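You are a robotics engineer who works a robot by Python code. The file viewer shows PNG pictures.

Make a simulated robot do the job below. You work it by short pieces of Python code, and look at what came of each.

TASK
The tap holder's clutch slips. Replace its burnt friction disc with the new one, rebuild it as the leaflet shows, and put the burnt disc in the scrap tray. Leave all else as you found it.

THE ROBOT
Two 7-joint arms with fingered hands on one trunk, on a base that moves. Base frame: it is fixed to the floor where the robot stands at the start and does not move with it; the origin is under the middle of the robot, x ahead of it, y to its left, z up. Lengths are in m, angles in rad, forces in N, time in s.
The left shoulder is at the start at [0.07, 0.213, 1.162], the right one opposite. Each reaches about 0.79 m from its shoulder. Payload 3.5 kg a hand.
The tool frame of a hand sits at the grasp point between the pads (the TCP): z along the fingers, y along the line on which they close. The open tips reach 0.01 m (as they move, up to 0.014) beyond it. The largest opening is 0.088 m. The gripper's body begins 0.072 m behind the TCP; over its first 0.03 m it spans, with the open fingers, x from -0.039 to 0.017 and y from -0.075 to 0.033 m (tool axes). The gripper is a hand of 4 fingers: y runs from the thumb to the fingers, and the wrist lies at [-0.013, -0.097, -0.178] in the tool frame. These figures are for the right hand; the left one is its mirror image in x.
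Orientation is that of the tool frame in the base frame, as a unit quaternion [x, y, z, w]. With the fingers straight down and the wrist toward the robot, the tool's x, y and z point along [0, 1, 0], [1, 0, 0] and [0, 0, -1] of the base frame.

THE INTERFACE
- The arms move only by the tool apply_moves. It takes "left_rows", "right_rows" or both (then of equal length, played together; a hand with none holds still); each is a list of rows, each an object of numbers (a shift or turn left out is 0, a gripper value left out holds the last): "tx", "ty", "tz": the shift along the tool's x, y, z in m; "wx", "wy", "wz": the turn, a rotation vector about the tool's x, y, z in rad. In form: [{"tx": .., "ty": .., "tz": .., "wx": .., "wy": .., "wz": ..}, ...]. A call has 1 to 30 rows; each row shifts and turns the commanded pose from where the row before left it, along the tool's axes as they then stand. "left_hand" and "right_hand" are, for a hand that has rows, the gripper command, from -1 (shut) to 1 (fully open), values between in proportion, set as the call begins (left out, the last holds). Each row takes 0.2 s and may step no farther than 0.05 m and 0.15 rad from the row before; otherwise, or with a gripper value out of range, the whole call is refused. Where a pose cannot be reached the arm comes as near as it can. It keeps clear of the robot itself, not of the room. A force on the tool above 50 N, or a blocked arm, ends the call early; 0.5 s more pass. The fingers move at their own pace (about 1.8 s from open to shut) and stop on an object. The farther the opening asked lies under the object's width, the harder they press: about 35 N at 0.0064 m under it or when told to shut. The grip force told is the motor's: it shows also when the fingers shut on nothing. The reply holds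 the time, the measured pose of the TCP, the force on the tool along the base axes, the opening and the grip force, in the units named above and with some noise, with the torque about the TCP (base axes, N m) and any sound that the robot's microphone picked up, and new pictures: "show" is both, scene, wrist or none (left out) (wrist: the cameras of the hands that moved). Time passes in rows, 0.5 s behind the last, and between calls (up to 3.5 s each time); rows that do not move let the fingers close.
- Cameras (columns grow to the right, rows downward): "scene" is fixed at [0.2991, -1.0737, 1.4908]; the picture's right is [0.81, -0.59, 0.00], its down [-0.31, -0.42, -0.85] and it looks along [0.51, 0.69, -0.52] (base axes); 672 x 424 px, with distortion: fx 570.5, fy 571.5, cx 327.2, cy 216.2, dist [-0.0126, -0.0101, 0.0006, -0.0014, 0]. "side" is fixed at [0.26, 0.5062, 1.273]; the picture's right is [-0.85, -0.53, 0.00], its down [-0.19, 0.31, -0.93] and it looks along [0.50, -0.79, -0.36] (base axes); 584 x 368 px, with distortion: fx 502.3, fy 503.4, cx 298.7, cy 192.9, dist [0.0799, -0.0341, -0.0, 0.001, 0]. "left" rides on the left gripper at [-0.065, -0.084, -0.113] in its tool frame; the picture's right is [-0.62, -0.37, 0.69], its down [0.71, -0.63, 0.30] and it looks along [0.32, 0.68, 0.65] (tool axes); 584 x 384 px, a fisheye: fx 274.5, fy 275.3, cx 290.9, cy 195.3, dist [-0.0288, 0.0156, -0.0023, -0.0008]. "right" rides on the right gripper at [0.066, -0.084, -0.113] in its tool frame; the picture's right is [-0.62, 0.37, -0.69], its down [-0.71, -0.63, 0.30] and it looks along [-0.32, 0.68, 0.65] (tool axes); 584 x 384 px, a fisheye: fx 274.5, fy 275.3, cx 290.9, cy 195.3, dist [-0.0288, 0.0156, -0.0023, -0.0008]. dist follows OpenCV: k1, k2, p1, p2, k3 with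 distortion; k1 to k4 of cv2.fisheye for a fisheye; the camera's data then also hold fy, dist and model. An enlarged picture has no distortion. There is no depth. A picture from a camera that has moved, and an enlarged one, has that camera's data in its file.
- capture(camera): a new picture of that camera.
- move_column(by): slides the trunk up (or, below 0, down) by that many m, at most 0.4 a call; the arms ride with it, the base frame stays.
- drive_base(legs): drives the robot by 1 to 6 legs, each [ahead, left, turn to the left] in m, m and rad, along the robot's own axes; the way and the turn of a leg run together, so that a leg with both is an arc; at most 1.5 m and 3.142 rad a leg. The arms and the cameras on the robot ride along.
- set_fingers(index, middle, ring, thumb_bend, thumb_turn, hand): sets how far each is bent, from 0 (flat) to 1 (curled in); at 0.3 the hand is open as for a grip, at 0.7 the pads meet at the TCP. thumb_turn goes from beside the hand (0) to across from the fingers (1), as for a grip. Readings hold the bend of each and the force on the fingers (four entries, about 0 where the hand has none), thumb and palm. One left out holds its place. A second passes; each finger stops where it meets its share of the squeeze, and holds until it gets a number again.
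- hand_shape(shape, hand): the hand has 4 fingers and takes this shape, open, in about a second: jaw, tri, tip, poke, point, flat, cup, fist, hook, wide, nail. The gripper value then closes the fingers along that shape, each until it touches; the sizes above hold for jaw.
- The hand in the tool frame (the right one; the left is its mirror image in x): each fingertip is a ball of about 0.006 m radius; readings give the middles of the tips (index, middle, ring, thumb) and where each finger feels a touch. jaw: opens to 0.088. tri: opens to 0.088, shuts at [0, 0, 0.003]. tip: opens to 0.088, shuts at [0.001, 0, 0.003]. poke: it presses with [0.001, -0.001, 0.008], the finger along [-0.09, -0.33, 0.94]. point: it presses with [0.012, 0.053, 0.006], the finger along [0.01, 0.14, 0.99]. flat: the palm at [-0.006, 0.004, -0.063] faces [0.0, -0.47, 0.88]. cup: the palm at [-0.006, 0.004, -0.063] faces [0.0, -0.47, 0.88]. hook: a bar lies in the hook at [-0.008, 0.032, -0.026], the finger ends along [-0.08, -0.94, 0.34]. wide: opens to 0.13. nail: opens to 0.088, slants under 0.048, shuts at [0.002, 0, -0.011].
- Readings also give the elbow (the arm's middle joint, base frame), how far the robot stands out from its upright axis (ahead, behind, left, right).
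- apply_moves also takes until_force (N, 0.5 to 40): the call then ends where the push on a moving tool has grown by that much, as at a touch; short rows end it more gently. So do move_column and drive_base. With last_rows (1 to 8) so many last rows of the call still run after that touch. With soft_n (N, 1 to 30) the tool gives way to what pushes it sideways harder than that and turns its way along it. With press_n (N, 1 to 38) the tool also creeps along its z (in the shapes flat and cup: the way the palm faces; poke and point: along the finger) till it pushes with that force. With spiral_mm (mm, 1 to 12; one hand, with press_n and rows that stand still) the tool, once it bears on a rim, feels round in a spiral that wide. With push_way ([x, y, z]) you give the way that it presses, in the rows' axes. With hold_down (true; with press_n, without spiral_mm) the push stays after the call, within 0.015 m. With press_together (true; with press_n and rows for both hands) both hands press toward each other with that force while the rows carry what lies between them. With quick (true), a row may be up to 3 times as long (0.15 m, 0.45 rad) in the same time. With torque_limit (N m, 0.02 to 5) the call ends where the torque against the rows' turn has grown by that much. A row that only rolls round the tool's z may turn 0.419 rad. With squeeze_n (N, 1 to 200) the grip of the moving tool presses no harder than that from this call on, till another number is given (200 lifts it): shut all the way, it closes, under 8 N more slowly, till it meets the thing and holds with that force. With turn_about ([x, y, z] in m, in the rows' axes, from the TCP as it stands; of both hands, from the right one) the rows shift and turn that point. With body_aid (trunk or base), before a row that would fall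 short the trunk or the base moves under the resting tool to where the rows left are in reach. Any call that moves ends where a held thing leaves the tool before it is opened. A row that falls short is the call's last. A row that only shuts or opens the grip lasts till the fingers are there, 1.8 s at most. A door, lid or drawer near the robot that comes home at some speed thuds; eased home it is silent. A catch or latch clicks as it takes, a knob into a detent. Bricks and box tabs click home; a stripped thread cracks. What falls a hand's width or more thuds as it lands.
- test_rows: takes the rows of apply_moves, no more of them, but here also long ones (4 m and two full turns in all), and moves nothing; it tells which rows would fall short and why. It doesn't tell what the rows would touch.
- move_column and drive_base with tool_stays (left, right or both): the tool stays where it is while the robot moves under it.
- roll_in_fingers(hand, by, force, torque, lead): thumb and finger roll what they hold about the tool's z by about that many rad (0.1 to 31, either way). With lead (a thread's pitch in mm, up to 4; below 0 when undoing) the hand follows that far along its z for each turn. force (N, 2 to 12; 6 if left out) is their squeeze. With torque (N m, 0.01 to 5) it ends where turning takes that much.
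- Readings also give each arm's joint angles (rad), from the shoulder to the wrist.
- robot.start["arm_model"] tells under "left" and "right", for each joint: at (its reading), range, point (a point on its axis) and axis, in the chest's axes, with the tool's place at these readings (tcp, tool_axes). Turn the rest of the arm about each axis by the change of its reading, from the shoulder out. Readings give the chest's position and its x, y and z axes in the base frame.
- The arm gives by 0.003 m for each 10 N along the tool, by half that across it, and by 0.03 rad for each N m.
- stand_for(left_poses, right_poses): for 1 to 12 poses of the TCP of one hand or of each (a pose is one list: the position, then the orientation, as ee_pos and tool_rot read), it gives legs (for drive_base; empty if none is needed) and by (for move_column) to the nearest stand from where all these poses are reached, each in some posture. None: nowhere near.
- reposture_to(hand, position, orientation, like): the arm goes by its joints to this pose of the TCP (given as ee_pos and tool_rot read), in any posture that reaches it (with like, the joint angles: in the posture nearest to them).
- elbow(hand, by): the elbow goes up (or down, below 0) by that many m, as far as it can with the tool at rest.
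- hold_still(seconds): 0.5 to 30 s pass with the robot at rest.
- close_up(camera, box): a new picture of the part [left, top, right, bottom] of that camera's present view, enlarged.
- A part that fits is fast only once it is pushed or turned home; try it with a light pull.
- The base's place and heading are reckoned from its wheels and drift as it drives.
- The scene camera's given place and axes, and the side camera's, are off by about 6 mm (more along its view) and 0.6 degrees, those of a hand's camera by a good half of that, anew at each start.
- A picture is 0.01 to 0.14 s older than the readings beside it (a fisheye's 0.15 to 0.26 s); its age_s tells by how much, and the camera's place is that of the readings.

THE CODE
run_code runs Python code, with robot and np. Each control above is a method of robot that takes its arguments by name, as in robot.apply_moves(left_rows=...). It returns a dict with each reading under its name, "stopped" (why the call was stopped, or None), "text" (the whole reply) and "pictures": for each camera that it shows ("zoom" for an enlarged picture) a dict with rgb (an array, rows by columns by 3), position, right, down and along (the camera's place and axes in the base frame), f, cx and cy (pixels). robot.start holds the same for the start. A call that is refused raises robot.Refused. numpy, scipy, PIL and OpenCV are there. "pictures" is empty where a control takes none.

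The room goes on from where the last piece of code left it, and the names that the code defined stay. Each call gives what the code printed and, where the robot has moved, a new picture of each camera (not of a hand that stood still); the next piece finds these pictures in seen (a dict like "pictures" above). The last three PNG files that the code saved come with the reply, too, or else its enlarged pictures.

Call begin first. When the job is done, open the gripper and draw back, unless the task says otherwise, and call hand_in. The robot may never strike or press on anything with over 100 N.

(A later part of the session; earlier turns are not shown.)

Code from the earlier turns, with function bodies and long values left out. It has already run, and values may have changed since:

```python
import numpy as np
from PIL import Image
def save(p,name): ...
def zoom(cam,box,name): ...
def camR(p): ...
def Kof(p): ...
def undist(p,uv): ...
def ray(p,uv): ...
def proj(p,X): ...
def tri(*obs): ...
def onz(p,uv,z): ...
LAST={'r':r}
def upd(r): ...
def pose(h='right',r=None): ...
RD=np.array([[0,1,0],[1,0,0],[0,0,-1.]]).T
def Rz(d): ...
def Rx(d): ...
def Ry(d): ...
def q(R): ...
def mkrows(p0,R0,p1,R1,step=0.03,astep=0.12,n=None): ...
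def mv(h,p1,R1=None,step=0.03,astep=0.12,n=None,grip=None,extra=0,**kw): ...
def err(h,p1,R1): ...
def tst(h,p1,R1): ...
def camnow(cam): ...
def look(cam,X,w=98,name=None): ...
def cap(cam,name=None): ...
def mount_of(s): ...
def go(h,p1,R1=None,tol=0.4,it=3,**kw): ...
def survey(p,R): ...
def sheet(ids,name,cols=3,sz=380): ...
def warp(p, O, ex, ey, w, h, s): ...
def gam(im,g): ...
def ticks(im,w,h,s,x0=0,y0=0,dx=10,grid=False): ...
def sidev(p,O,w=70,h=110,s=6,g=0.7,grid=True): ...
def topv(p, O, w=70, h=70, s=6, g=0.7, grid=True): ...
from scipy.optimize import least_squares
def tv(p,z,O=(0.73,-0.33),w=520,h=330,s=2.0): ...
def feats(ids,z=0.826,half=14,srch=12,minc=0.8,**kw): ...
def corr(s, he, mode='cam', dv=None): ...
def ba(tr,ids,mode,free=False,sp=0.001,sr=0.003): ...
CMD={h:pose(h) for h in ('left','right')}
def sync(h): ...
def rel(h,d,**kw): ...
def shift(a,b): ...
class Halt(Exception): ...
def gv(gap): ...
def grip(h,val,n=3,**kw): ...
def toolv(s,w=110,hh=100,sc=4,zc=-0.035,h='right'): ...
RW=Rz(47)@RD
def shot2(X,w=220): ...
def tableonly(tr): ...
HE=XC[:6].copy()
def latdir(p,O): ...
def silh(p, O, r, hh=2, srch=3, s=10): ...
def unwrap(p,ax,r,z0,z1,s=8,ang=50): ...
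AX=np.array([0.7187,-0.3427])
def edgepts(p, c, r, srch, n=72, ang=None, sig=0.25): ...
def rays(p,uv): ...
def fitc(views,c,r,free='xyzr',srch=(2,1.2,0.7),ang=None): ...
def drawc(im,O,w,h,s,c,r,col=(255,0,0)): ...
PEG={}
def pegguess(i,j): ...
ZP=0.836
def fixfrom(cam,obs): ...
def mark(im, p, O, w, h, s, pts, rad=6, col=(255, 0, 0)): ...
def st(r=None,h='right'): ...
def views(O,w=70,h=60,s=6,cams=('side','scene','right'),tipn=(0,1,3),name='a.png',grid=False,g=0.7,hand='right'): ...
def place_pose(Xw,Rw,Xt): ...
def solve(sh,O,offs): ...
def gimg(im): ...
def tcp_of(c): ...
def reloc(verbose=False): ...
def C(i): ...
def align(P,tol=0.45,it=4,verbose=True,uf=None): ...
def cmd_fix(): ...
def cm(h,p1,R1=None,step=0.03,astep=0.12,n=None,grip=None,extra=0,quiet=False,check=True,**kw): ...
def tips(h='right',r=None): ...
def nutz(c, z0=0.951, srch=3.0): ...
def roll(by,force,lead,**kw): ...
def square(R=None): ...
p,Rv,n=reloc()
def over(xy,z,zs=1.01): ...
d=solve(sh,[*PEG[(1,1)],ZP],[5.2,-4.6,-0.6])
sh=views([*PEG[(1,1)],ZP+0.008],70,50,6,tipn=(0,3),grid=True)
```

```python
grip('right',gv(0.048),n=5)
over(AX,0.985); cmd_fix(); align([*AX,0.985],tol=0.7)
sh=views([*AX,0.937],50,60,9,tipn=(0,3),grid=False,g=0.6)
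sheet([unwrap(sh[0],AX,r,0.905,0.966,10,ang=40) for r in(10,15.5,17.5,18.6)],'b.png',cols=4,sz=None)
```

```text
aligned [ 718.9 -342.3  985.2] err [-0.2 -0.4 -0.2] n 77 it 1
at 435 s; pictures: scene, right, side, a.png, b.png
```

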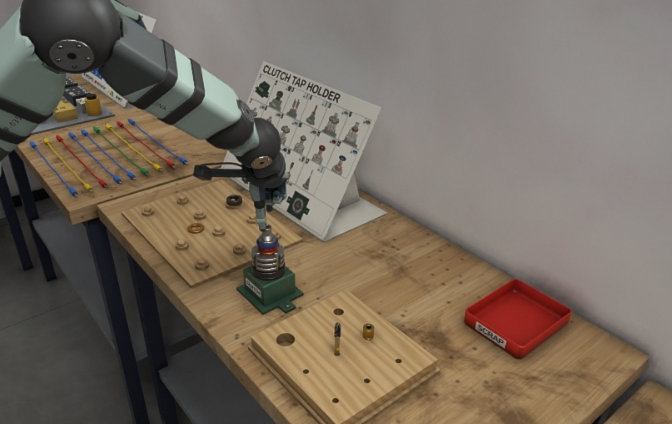

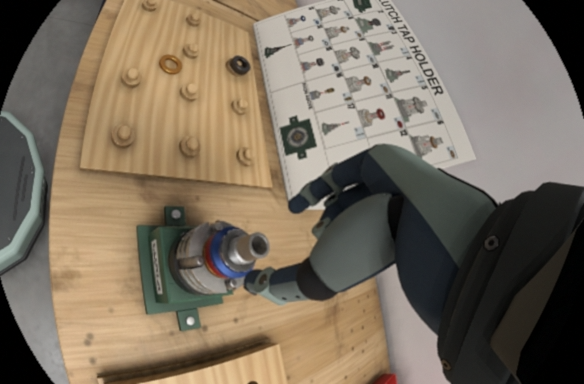

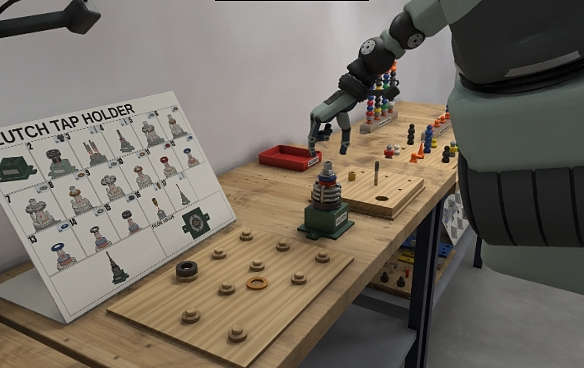

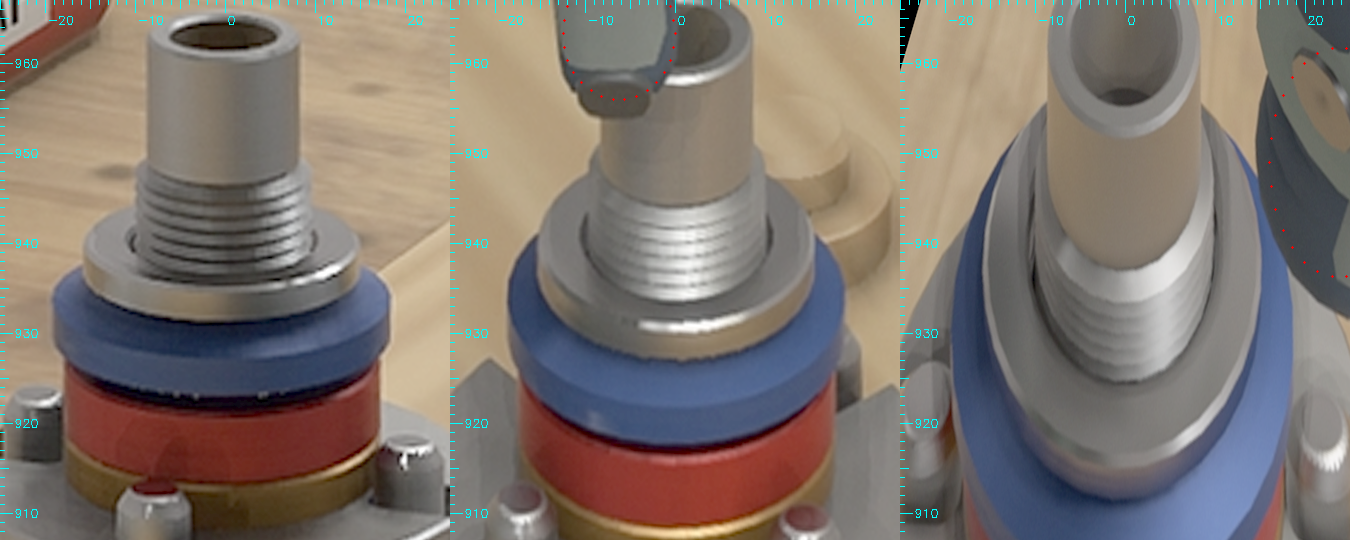

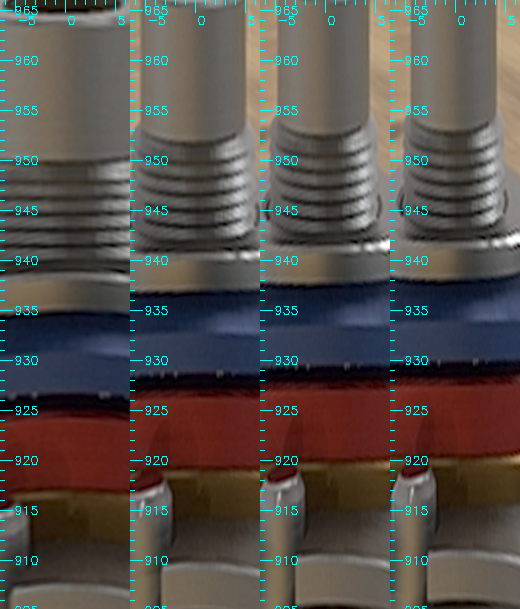

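```python
RG=RW@Rx(-2.2)
upd(robot.hand_shape(shape='tri',hand='right'))
grip('right',gv(0.042),n=4,squeeze_n=6)
square(RG)
def tcp_for(xy,zball,R=None):
    R=RG if R is None else R
    return np.array([xy[0],xy[1],zball])-R@np.array([0,0,0.0031])
SP=AX+np.array([0.0002,0.0005])
P=tcp_for(SP,0.9395)
cm('right',P+[0,0,0.003],step=0.008,until_force=3,extra=3)
align(P,tol=0.4); st()
sh=views([*AX,0.94],70,50,6.5,grid=True)
```

```text
aligned [ 719.2 -342.1  942.3] err [-0.4 -0.2  0.3] n 61 it 4
pos [ 719.7 -341.   942.3] F [0.0, -0.9, -0.2] T [-0.01, 0.03, -0.01] gap 0.0413 gf 0.0 ff [0.0, 0.1, 0.1, 0.0, 0.1, 0.0] stop None
   tips [[6.5, 26.9, 4.3], [-7.5, 27.0, 2.8], [0.0, -27.5, 1.8]] ['left_mean force: [-0.08, 0.02, 0.36]', 'right_mean force: [0.24, -0.17, -0.01]']
at 444 s; pictures: scene, right, side, a.png
```

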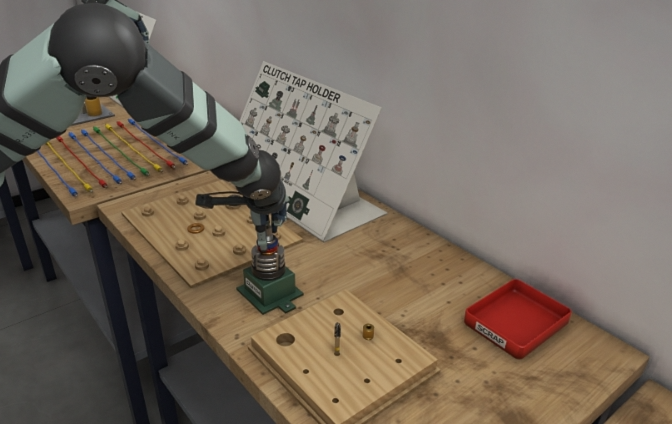

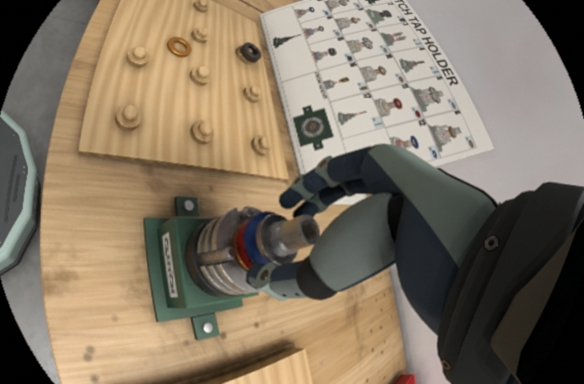

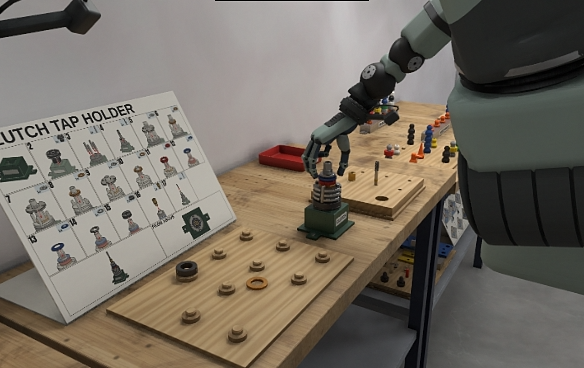

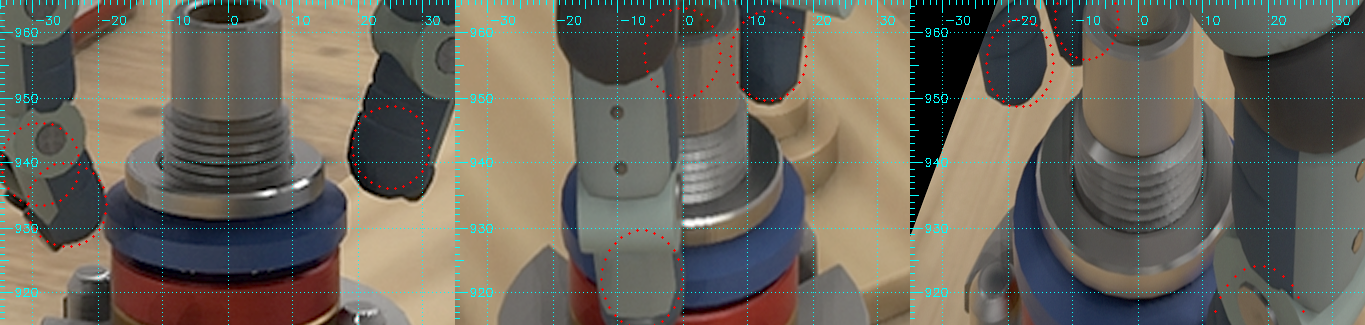

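```python
rel('right',[0,0,0.6],extra=1)
r=grip('right',-1,n=8,squeeze_n=6); st()
r=rel('right',[0,0,5],step=0.001,until_force=3,extra=3,quiet=True); st()
for k in range(2):
    r=upd(robot.hold_still(seconds=3)); st()
sh=views([*AX,0.942],70,50,6.5,grid=False)
```

```text
pos [ 719.  -340.9  944.3] F [1.2, 0.5, 1.4] T [-0.01, -0.01, -0.05] gap 0.0242 gf 6.0 ff [4.1, 2.8, 0.1, 0.0, 6.0, 0.0] stop None
   tips [[7.1, 17.2, 3.7], [-7.7, 17.0, 3.5], [-0.6, -20.4, 2.3]] ['left_mean force: [0.01, -0.13, 0.0]', 'right_mean force: [0.17, -0.03, 0.24]', 'right_touch: [[0.007, 0.0127, 0.0038], [-0.0051, 0.0148, 0.0047], -, [0.0008, -0.0157, 0.0029]]']
pos [ 717.3 -341.   947.9] F [0.6, -0.4, 0.0] T [-0.02, 0.01, -0.02] gap 0.0251 gf 5.7 ff [4.1, 2.4, 0.1, 0.1, 5.7, 0.0] stop None
   tips [[7.2, 17.4, 3.2], [-7.7, 17.0, 3.5], [-0.6, -20.4, 2.3]] ['left_mean force: [0.03, 0.21, 0.1]', 'right_mean force: [0.16, 0.15, -0.21]', 'right_touch: [[0.0065, 0.0133, 0.0029], [-0.0043, 0.0125, 0.0027], -, [0.0017, -0.0155, 0.0018]]']
pos [ 717.3 -341.   947.8] F [1.1, -0.2, 0.6] T [0.0, -0.02, 0.0] gap 0.0249 gf 5.9 ff [4.3, 2.4, 0.0, 0.0, 5.9, 0.0] stop None
   tips [[7.2, 17.4, 3.2], [-7.7, 17.0, 3.5], [0.9, -19.3, 2.0]] ['left_mean force: [0.03, 0.02, -0.06]', 'right_mean force: [0.73, 0.28, -0.13]', 'right_touch: [[0.007, 0.013, 0.003], [-0.0048, 0.0128, 0.0036], -, [0.0008, -0.0162, 0.0025]]']
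pos [ 717.3 -341.   947.8] F [1.0, 0.4, -1.5] T [0.0, -0.02, -0.01] gap 0.0255 gf 6.2 ff [3.7, 2.4, 0.0, 0.0, 5.4, 0.0] stop None
   tips [[7.2, 17.4, 3.2], [-7.7, 17.0, 3.5], [-0.5, -19.7, 2.5]] ['left_mean force: [0.02, 0.06, -0.05]', 'right_mean force: [0.83, 0.18, -0.11]', 'right_touch: [[0.0068, 0.0129, 0.0023], [-0.0049, 0.0128, 0.0024], -, [0.0011, -0.0163, 0.0018]]']
at 456 s; pictures: scene, right, side, a.png
```

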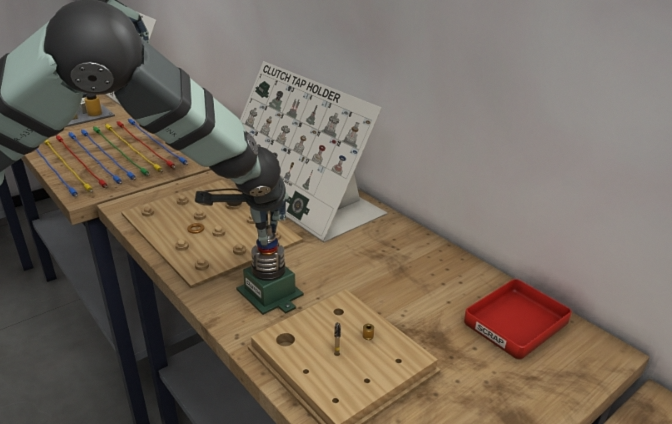

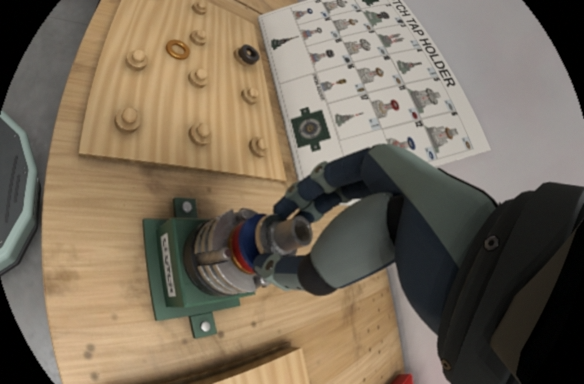

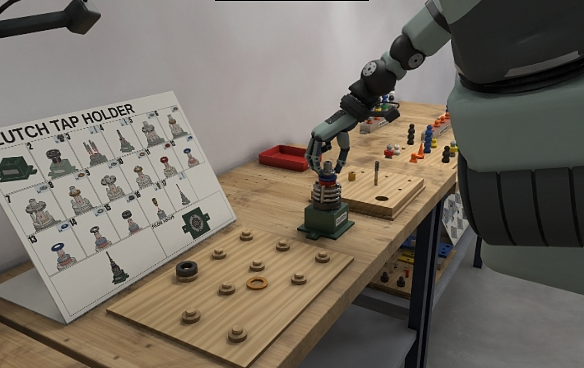

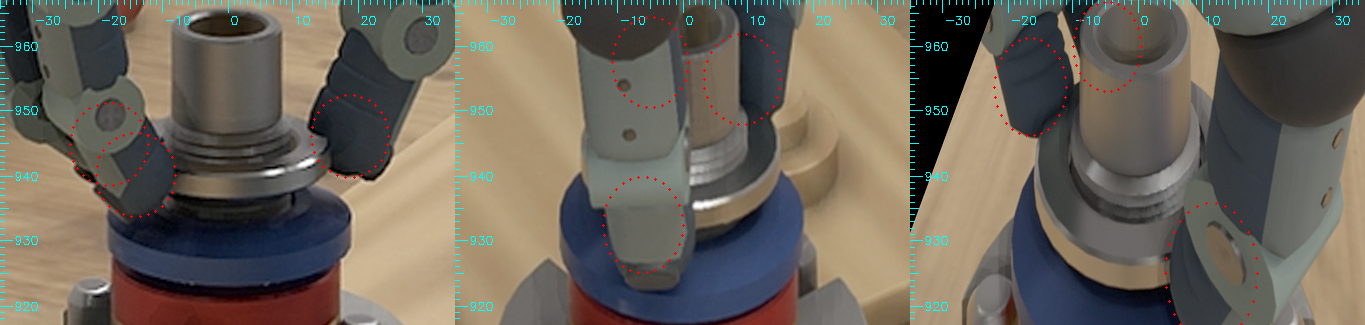

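```python
def ringc(r=None,rad=None):
    # centre of the held ring in the tool frame from the touch points (averaged)
    T=[]
    for k in range(3):
        r=upd(robot.hold_still(seconds=0.5)); t=r.get('right_touch')
        if t and all(t[i] is not None for i in(0,1,3)): T.append([t[0],t[1],t[3]])
    if not T: raise Halt('no three touches %s'%r.get('right_touch'))
    T=np.mean(T,0)*1000
    R=least_squares(lambda c: np.linalg.norm(T[:,:2]-c,axis=1)-rad,[0,0])
    y=R.x[1]; x=0.5*(T[2,0]+0.5*(T[0,0]+T[1,0]))
    print('touch',T.round(1).tolist(),'centre',round(x,1),round(y,1),'res',R.fun.round(1))
    return np.array([x,y,T[:,2].mean()])/1000
def seepeg(key,rad=13.4):
    X=[*PEG[key],ZP]; s=look('right',X,110); c=corr(s,HE,'cam')
    best=None
    for dx in(-2,0,2):
        for dy in(-2,0,2):
            x,e,fr=fitc([c],np.array(X)+[dx/1000,dy/1000,0],rad,'xy',(1.5,1.0,0.7),ang=[(-100,100)])
            # choose the nearest strong circle to the far side (the top edge, not the foot)
            if best is None or fr>best[2]+0.02: best=(x,e,fr)
    return best,c
def to_peg(key,off,h=0.042):
    over(PEG[key],ZP+h)
    (x,e,fr),c=seepeg(key); p,R=tcp_of(c); ring=p+R@off; d=x[:2]-ring[:2]*1000
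    print('peg fit',x[:2].round(1),e,fr,'ring',(ring*1000).round(1),'move',d.round(1))
    im=drawc(topv(c,[*PEG[key],ZP],50,50,7,g=1,grid=False),PEG[key],50,50,7,x[:2]/1000,13.4)
    return d,ring,im,fr
def liftoff():
    z=CMD['right'][0][2]; dz=(0.975-z)*1000
    r=rel('right',[0,0,dz],step=0.003,until_force=3,quiet=True)
    if r['stopped']: st(); raise Halt('drag')
    rel('right',[0,0,25],step=0.01)
liftoff(); off=ringc(rad=15.5)
d,ring,im,fr=to_peg((0,1),off); Image.fromarray(im).save('b.png')
rel('right',[d[0],d[1],(ZP+0.014-ring[2])*1000],step=0.006,extra=3); st()
sh=views([*PEG[(0,1)],ZP+0.008],70,44,6,grid=True)
```

```text
touch [[6.9, 13.0, 2.7], [-4.7, 13.0, 3.0], [0.5, -16.4, 2.9]] centre 0.8 -1.2 res [-0.2 -0.1 -0.3]
peg fit [728.4 -33. ] 0.01 0.98 ring [727.7 -34.9 874.3] move [0.7 1.9]
pos [729.8 -30.7 853.9] F [0.2, -0.2, -0.4] T [0.01, 0.0, -0.02] gap 0.0242 gf 6.2 ff [3.9, 2.2, 0.1, 0.1, 5.8, 0.0] stop None
   tips [[7.2, 17.4, 3.2], [-7.7, 17.0, 3.5], [0.3, -19.9, 2.2]] ['left_mean force: [-0.2, 0.0, -0.15]', 'right_mean force: [0.35, -0.09, -0.25]', 'right_touch: [[0.0065, 0.0134, 0.0032], [-0.0042, 0.0133, 0.0029], -, [0.0009, -0.0157, 0.0026]]']
at 469 s; pictures: scene, right, side, b.png, a.png
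```

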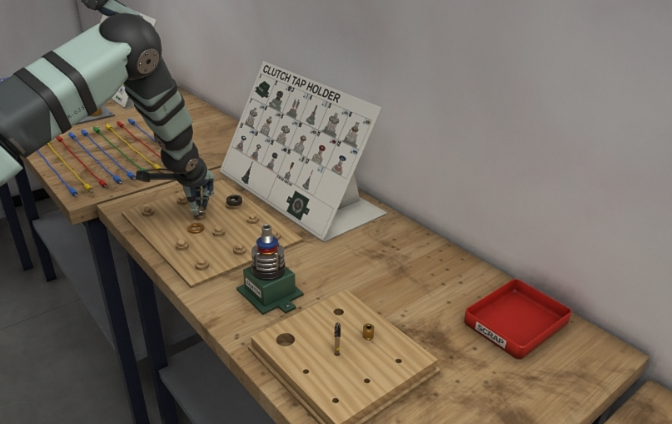

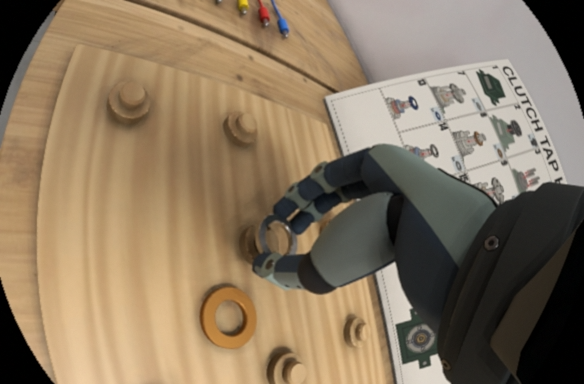

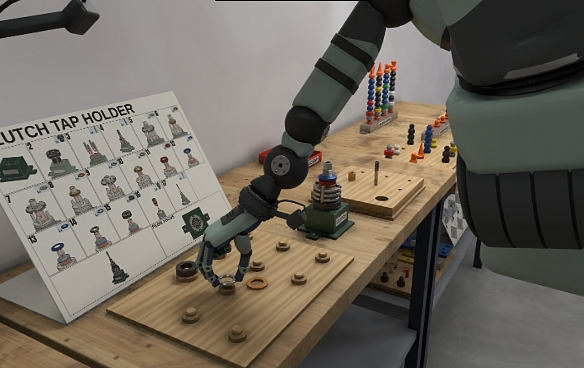

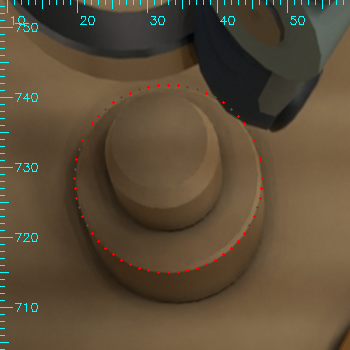

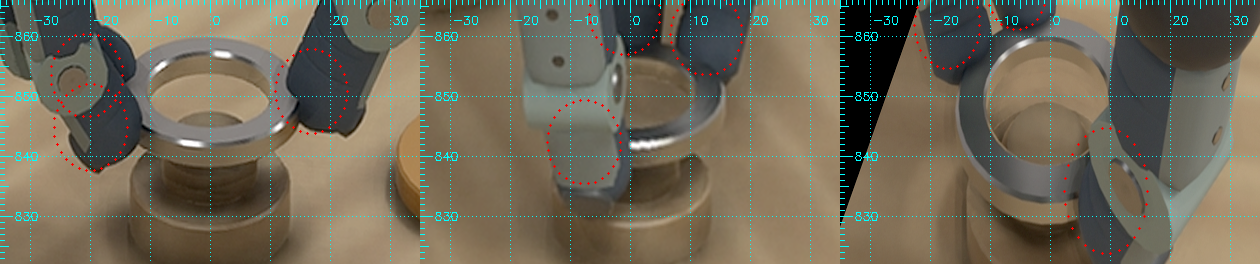

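```python
def setdown(maxd=20,f=2.0):
    r=rel('right',[0,0,-maxd],step=0.001,until_force=f,quiet=True); st()
    if not r['stopped']: raise Halt('no touch')
    return r
STORE={}
setdown(18); STORE['washer']=((0,1),pose()[0])
sh=views([*PEG[(0,1)],ZP+0.004],70,44,6,name='b.png')
z=pose()[0][2]
if z>ZP+0.008: raise Halt('high')
grip('right',gv(0.040),n=5); rel('right',[0,0,20],step=0.005,extra=2)
sh=views([*PEG[(0,1)],ZP+0.004],70,44,6,name='a.png')
```

```text
pos [729.5 -29.7 842.4] F [-0.6, -0.3, 0.8] T [-0.01, -0.02, -0.01] gap 0.0236 gf 5.8 ff [4.0, 1.6, 0.1, 0.1, 5.8, 0.0] stop stopped in row 15 (right hand): the force on the tool changed by as much as was asked; the commanded pose now lies on the row's line, as far along as the tool got
   tips [[7.9, 16.9, 4.3], [-7.4, 17.4, 4.1], [0.8, -19.6, 1.8]] ['right_touch: [[0.0077, 0.0141, 0.0028], [-0.0051, 0.0133, 0.0031], -, [0.0003, -0.0148, 0.0034]]']
at 476 s; pictures: scene, right, side, b.png, a.png
```

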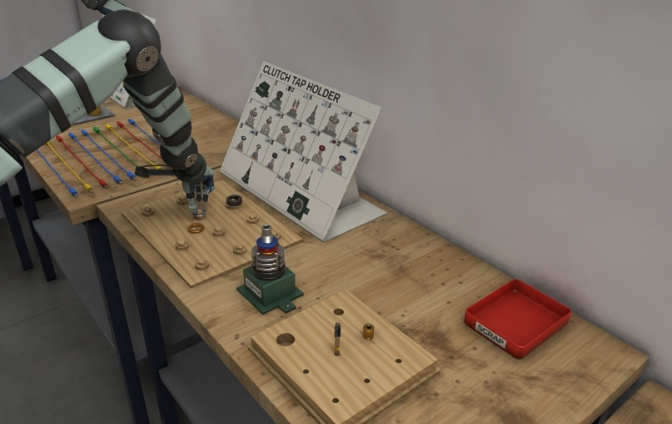

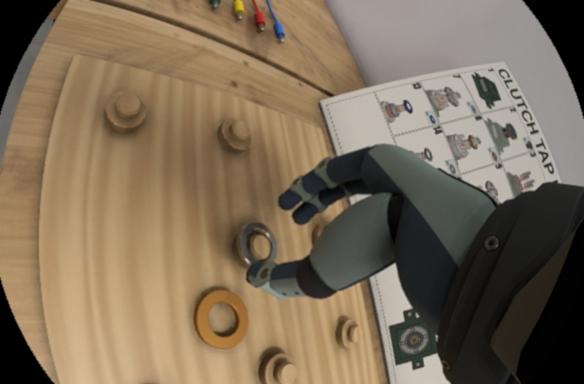

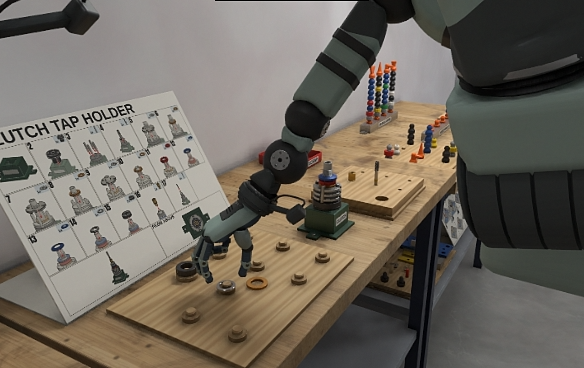

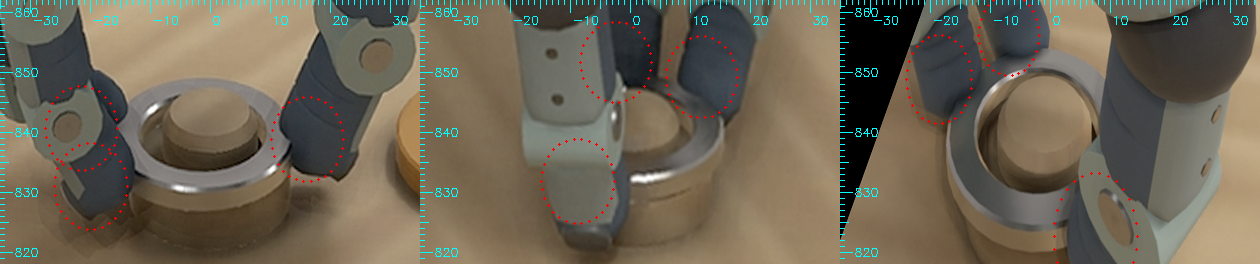

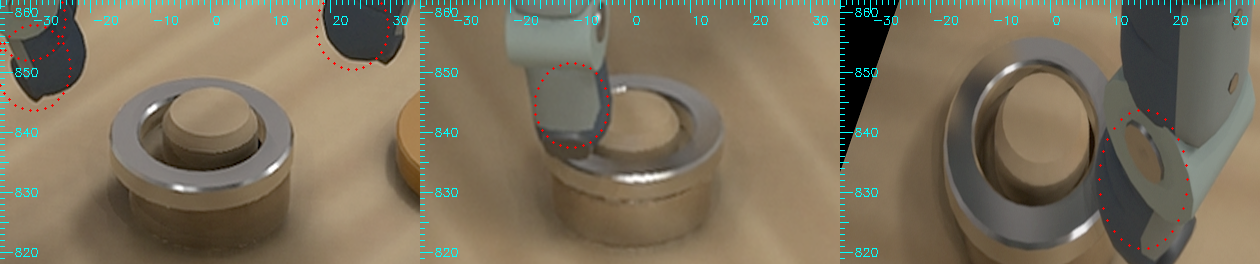

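```python
def at_spindle(zball,gap,xy=None,R=None):
    R=RG if R is None else R; xy=SP if xy is None else xy
    P=tcp_for(xy,zball,R)
    over(P[:2],0.99); grip('right',gv(gap),n=3); square(R); align([P[0],P[1],0.99],tol=0.8,verbose=False)
    cm('right',CMD['right'][0]+[0,0,P[2]+0.002-0.99],step=0.006,until_force=3,extra=3)
    return align(P,tol=0.4,it=3)
SP=AX+np.array([0.0005,0.0003])
at_spindle(0.9317,0.048); st()
sh=views([*AX,0.935],76,50,6,grid=True,name='b.png')
r=grip('right',-1,n=8,squeeze_n=6); st()
r=rel('right',[0,0,5],step=0.001,until_force=3,extra=3,quiet=True); st()
sh=views([*AX,0.935],76,50,6,grid=False)
```

```text
aligned [ 719.4 -342.2  934.9] err [-0.3 -0.3 -0.1] n 55 it 2
pos [ 718.6 -341.   935.4] F [-0.1, -0.1, 1.2] T [-0.02, 0.06, -0.03] gap 0.0472 gf 0.0 ff [0.1, 0.0, 0.0, 0.0, 0.0, 0.0] stop None
   tips [[6.9, 28.7, 3.3], [-6.3, 30.2, 3.0], [0.5, -31.1, 3.3]] ['left_mean force: [-0.02, 0.21, 0.17]', 'right_mean force: [-0.15, -0.12, 0.15]']
pos [ 718.7 -341.2  935.3] F [-0.8, -0.6, -0.5] T [0.02, 0.03, -0.01] gap 0.0294 gf 5.6 ff [2.9, 2.8, 0.1, 0.0, 5.7, 0.0] stop None
   tips [[6.9, 20.0, 2.8], [-6.7, 19.9, 3.0], [0.4, -22.9, 3.3]] ['left_mean force: [-0.03, 0.1, 0.03]', 'right_mean force: [0.33, -0.28, -0.07]', 'right_touch: [[0.0069, 0.0161, 0.0027], [-0.0051, 0.0164, 0.0032], -, [0.0006, -0.0184, 0.0017]]']
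pos [ 718.8 -341.9  939.1] F [0.2, -0.7, -0.9] T [-0.01, 0.04, 0.01] gap 0.0292 gf 5.6 ff [3.2, 2.7, 0.0, 0.0, 5.3, 0.0] stop None
   tips [[6.9, 20.0, 2.8], [-6.7, 19.9, 3.0], [0.4, -22.9, 3.3]] ['left_mean force: [0.24, -0.13, 0.05]', 'right_mean force: [0.17, -0.19, -0.46]', 'right_touch: [[0.0077, 0.0172, 0.003], [-0.0048, 0.0158, 0.0033], -, [0.0013, -0.0195, 0.0034]]']
at 496 s; pictures: scene, right, side, b.png, a.png
```

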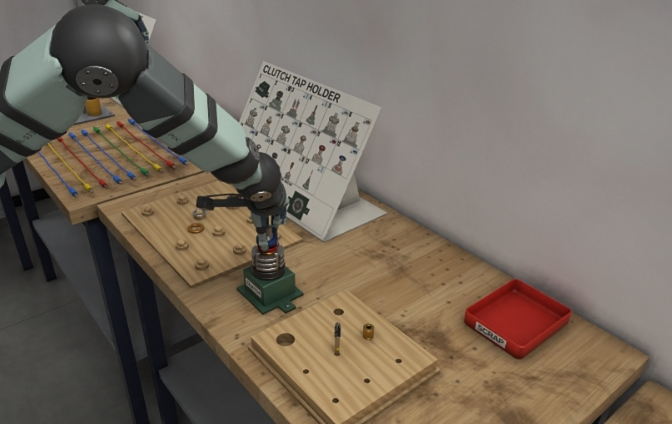

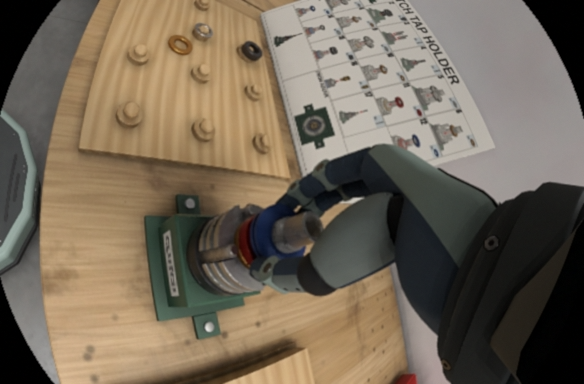

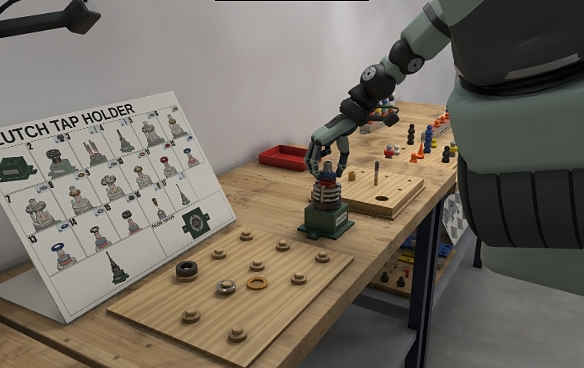

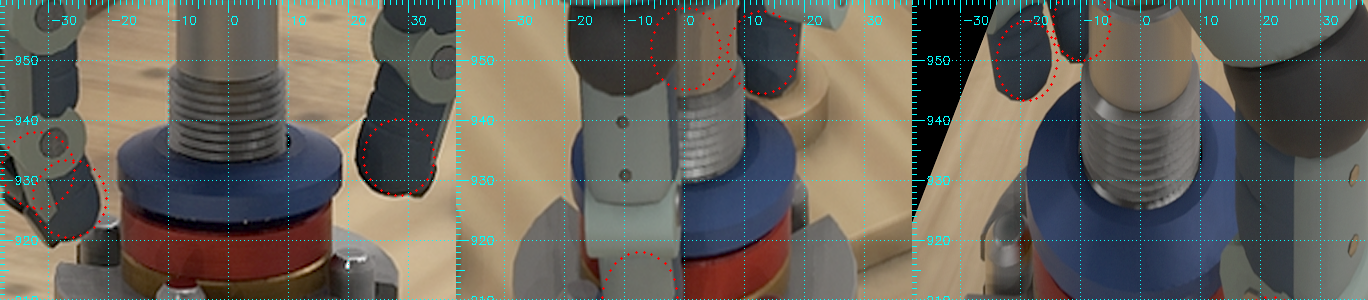

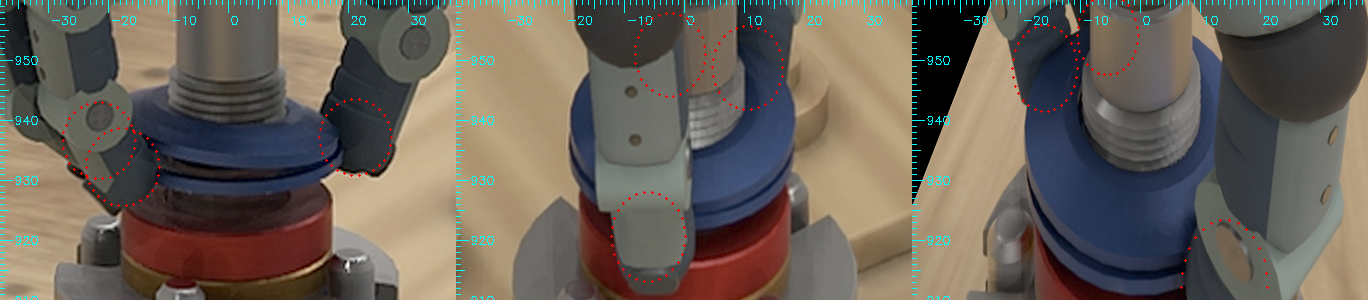

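```python
r=rel('right',[0,0,-4.5],step=0.001,until_force=2.5,quiet=True); st()
grip('right',gv(0.046),n=5)
P=tcp_for(SP,0.9340)
p=cmd_fix(); rel('right',[0,0,4],extra=2); align(P,tol=0.35)
sh=views([*AX,0.935],76,50,6,grid=True,name='b.png')
r=grip('right',-1,n=8,squeeze_n=5); st()
sh=views([*AX,0.935],76,50,6,grid=True,name='c.png')
r=rel('right',[0,0,6],step=0.001,until_force=3,extra=3,quiet=True); st()
sh=views([*AX,0.935],76,50,6,grid=False)
```

```text
pos [ 719.3 -341.2  935.5] F [1.0, -0.3, 0.7] T [0.0, -0.02, -0.02] gap 0.0291 gf 5.9 ff [3.0, 2.5, 0.0, 0.0, 5.4, 0.0] stop None
   tips [[6.9, 20.0, 2.8], [-6.7, 19.9, 3.0], [0.4, -22.9, 3.3]] ['right_touch: [[0.0069, 0.0171, 0.0032], [-0.0049, 0.016, 0.0031], -, [0.0008, -0.0194, 0.0028]]']
aligned [ 719.  -342.2  937.1] err [ 0.1 -0.3 -0. ] n 56 it 4
pos [ 719.7 -340.2  938.1] F [-0.1, 0.0, -0.2] T [-0.02, -0.01, -0.03] gap 0.0298 gf 4.8 ff [2.6, 2.6, 0.0, 0.1, 5.0, 0.1] stop None
   tips [[7.9, 19.6, 2.8], [-6.8, 19.3, 3.3], [-0.1, -24.2, 2.9]] ['left_mean force: [0.03, 0.07, 0.16]', 'right_mean force: [0.4, -0.29, 0.09]', 'right_touch: [[0.0068, 0.0157, 0.0033], [-0.0058, 0.0164, 0.0045], -, [0.0008, -0.0193, 0.003]]']
pos [ 718.5 -341.1  944.1] F [1.4, 0.2, -0.9] T [-0.01, -0.01, -0.03] gap 0.03 gf 4.9 ff [2.8, 2.7, 0.1, 0.0, 4.8, 0.0] stop None
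   tips [[7.9, 19.6, 2.8], [-6.9, 20.0, 3.6], [-0.1, -24.2, 2.9]] ['left_mean force: [0.08, -0.01, -0.32]', 'right_mean force: [0.57, 0.37, -0.35]', 'right_touch: [[0.007, 0.0153, 0.0033], [-0.0049, 0.0158, 0.0029], -, [0.0016, -0.0191, 0.0029]]']
at 508 s; pictures: scene, right, side, b.png, c.png, a.png
```

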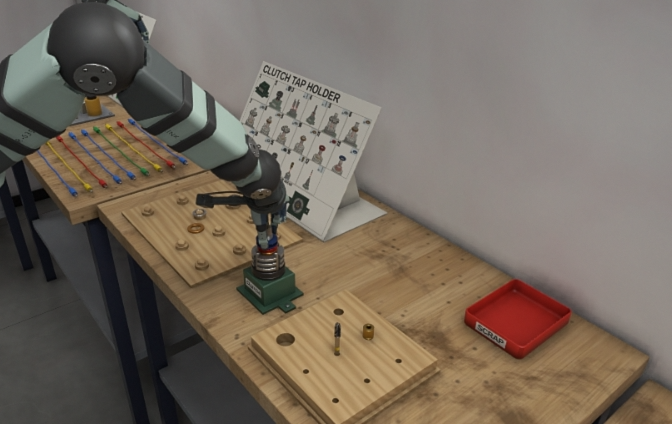

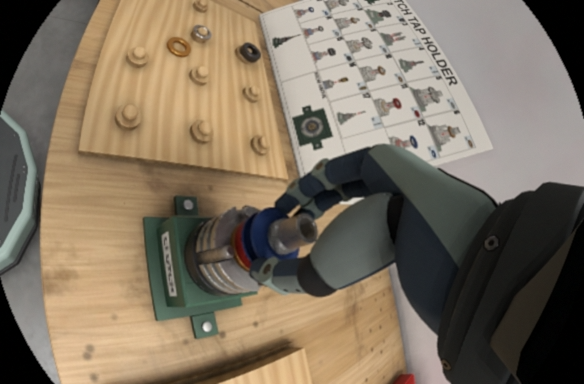

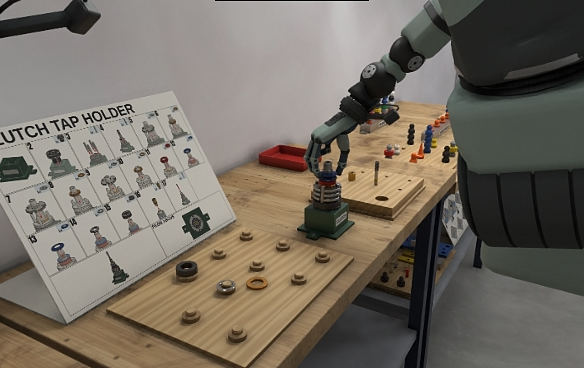

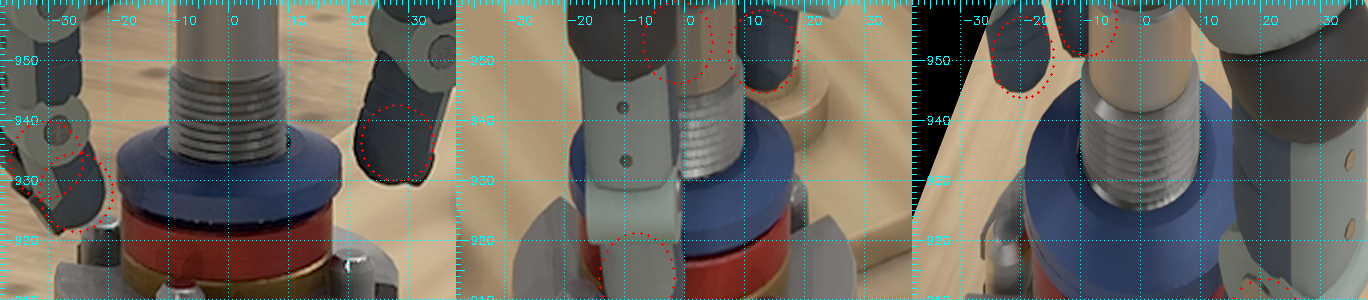

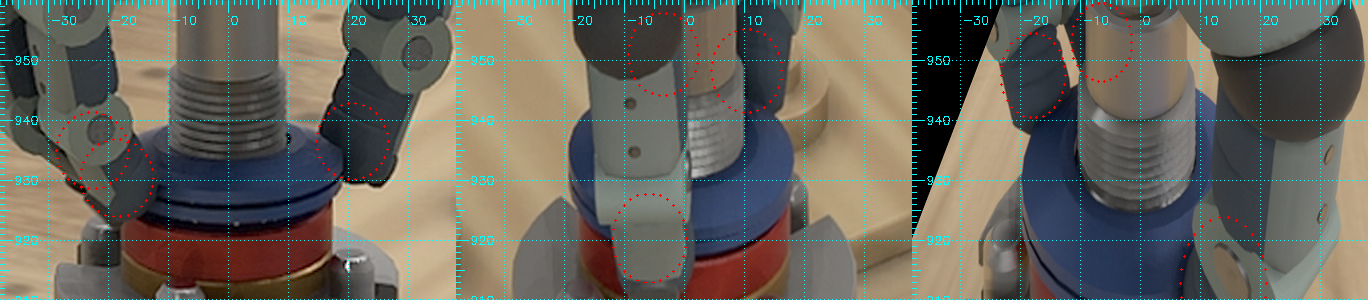

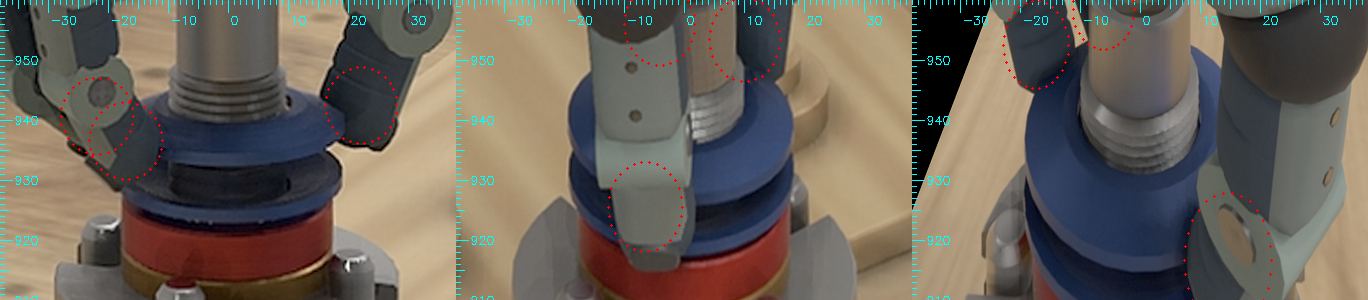

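```python
liftoff(); off=ringc(rad=18.6)
def approach_peg(key,off,hz=0.014):
    d,ring,im,fr=to_peg(key,off); Image.fromarray(im).save('b.png')
    if fr<0.6 or np.abs(d).max()>7: raise Halt('peg fit')
    rel('right',[d[0],d[1],(ZP+hz-ring[2])*1000],step=0.006,extra=3); st()
    return views([*PEG[key],ZP+0.008],76,44,6,grid=True)
sh=approach_peg((1,0),off)
```

```text
touch [[6.8, 15.9, 3.2], [-5.1, 15.8, 3.0], [1.1, -18.7, 2.9]] centre 1.0 -1.2 res [-0.6 -0.5 -1.1]
peg fit [ 815.5 -115.5] 0.08 0.95 ring [ 814.6 -116.8  874.3] move [0.8 1.3]
pos [ 816.3 -113.2  855.9] F [0.2, 0.6, -0.5] T [0.01, -0.01, 0.02] gap 0.0292 gf 5.0 ff [2.6, 2.6, 0.1, 0.0, 4.7, 0.1] stop None
   tips [[7.7, 19.9, 3.2], [-7.5, 18.4, 3.1], [-0.9, -23.6, 3.1]] ['left_mean force: [0.19, -0.12, 0.12]', 'right_mean force: [0.16, 0.35, -0.03]', 'right_touch: [[0.0071, 0.0162, 0.0025], [-0.0054, 0.0164, 0.0027], -, [-0.0003, -0.02, 0.0025]]']
at 521 s; pictures: scene, right, side, b.png, a.png
```

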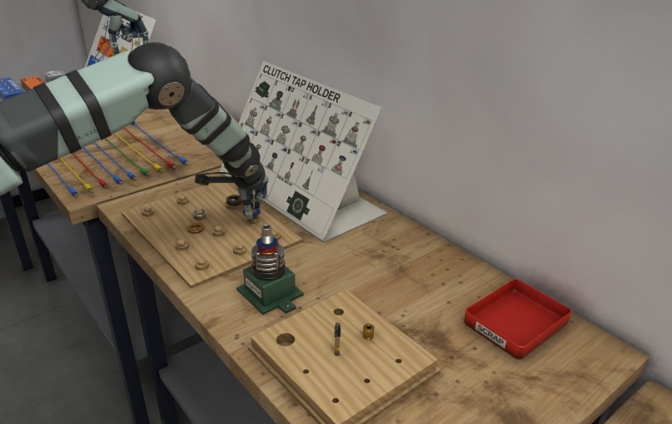

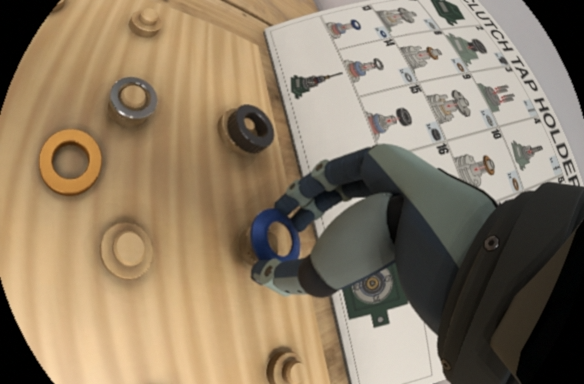

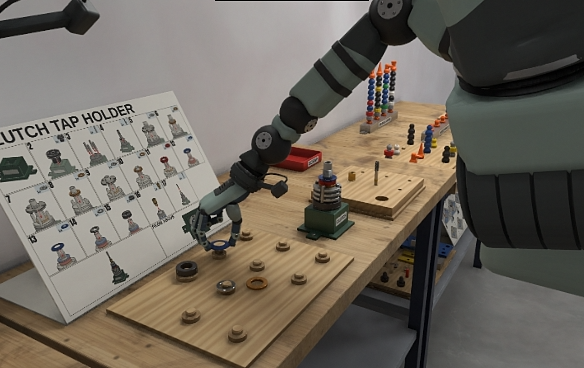

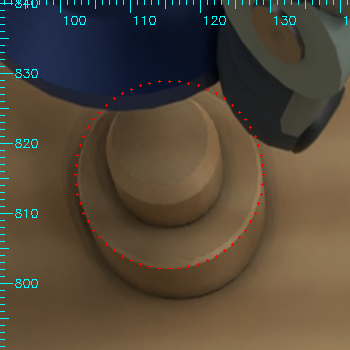

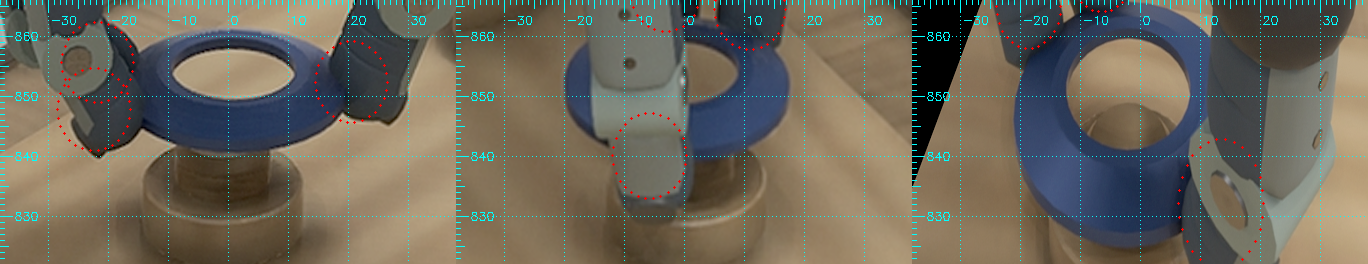

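```python
def finish_peg(name,key,gap,d=(0,0),zmax=0.009):
    rel('right',[-d[0],-d[1],-3],step=0.002)
    setdown(20); STORE[name]=(key,pose()[0])
    if pose()[0][2]>ZP+zmax:
        views([*PEG[key],ZP+0.004],76,44,6,name='a.png'); raise Halt('high')
    grip('right',gv(gap),n=5); rel('right',[0,0,25],step=0.005,extra=2)
    return views([*PEG[key],ZP+0.004],76,44,6,name='c.png')
d=solve(sh,[*PEG[(1,0)],ZP],[2,-1.8,-1.2])
finish_peg('upper',(1,0),0.047,d)
at_spindle(0.9312,0.047); st()
sh=views([*AX,0.932],76,50,6,grid=True,name='b.png')
r=grip('right',-1,n=8,squeeze_n=5); st()
r=rel('right',[0,0,6],step=0.001,until_force=3,extra=3,quiet=True); st()
sh=views([*AX,0.932],76,50,6,grid=False)
```

```text
offset [-2.4   0.25] res [-0.39 -0.43  0.47]
pos [ 819.8 -114.8  840. ] F [-0.6, 0.2, -0.3] T [-0.03, 0.01, 0.0] gap 0.0291 gf 4.6 ff [2.6, 2.2, 0.0, 0.0, 4.9, 0.1] stop stopped in row 16 (right hand): the force on the tool changed by as much as was asked; the commanded pose now lies on the row's line, as far along as the tool got
   tips [[7.7, 19.9, 3.2], [-7.5, 18.4, 3.1], [0.2, -23.7, 3.7]] ['right_touch: [[0.0068, 0.0157, 0.0036], [-0.0054, 0.0147, 0.0034], -, [0.001, -0.0201, 0.003]]']
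aligned [ 719.4 -342.3  934.1] err [-0.3 -0.2  0.2] n 50 it 1
pos [ 719.1 -341.4  933.4] F [-0.3, 0.1, 0.4] T [0.01, 0.0, 0.01] gap 0.0476 gf 0.1 ff [0.1, 0.1, 0.0, 0.0, 0.0, 0.0] stop None
   tips [[8.1, 28.9, 3.7], [-7.1, 29.5, 3.8], [-0.1, -30.8, 3.1]] ['left_mean force: [0.41, 0.19, -0.28]', 'right_mean force: [0.22, 0.19, -0.24]']
pos [ 719.4 -341.4  933.4] F [1.7, 0.4, -0.4] T [0.01, 0.01, 0.01] gap 0.0306 gf 5.3 ff [2.7, 2.9, 0.0, 0.0, 4.6, 0.1] stop None
   tips [[6.1, 20.1, 3.2], [-6.4, 19.6, 3.5], [0.1, -24.2, 3.6]] ['left_mean force: [-0.01, -0.15, 0.05]', 'right_mean force: [0.61, 0.11, 0.02]', 'right_touch: [[0.0063, 0.0161, 0.0027], [-0.0047, 0.0158, 0.0026], -, [0.0005, -0.0205, 0.0033]]']
pos [ 720.  -342.3  941.1] F [1.0, 1.8, 0.0] T [-0.02, -0.03, 0.0] gap 0.0306 gf 5.1 ff [2.7, 2.9, 0.0, 0.0, 4.4, 0.0] stop None
   tips [[7.9, 19.3, 3.2], [-6.4, 19.6, 3.5], [0.1, -24.2, 3.6]] ['left_mean force: [0.37, 0.31, 0.31]', 'right_mean force: [0.71, 0.23, -0.16]', 'right_touch: [[0.0065, 0.0155, 0.0028], [-0.0054, 0.0156, 0.0031], -, [0.0001, -0.0198, 0.0031]]']
at 548 s; pictures: scene, right, side, c.png, b.png, a.png
```

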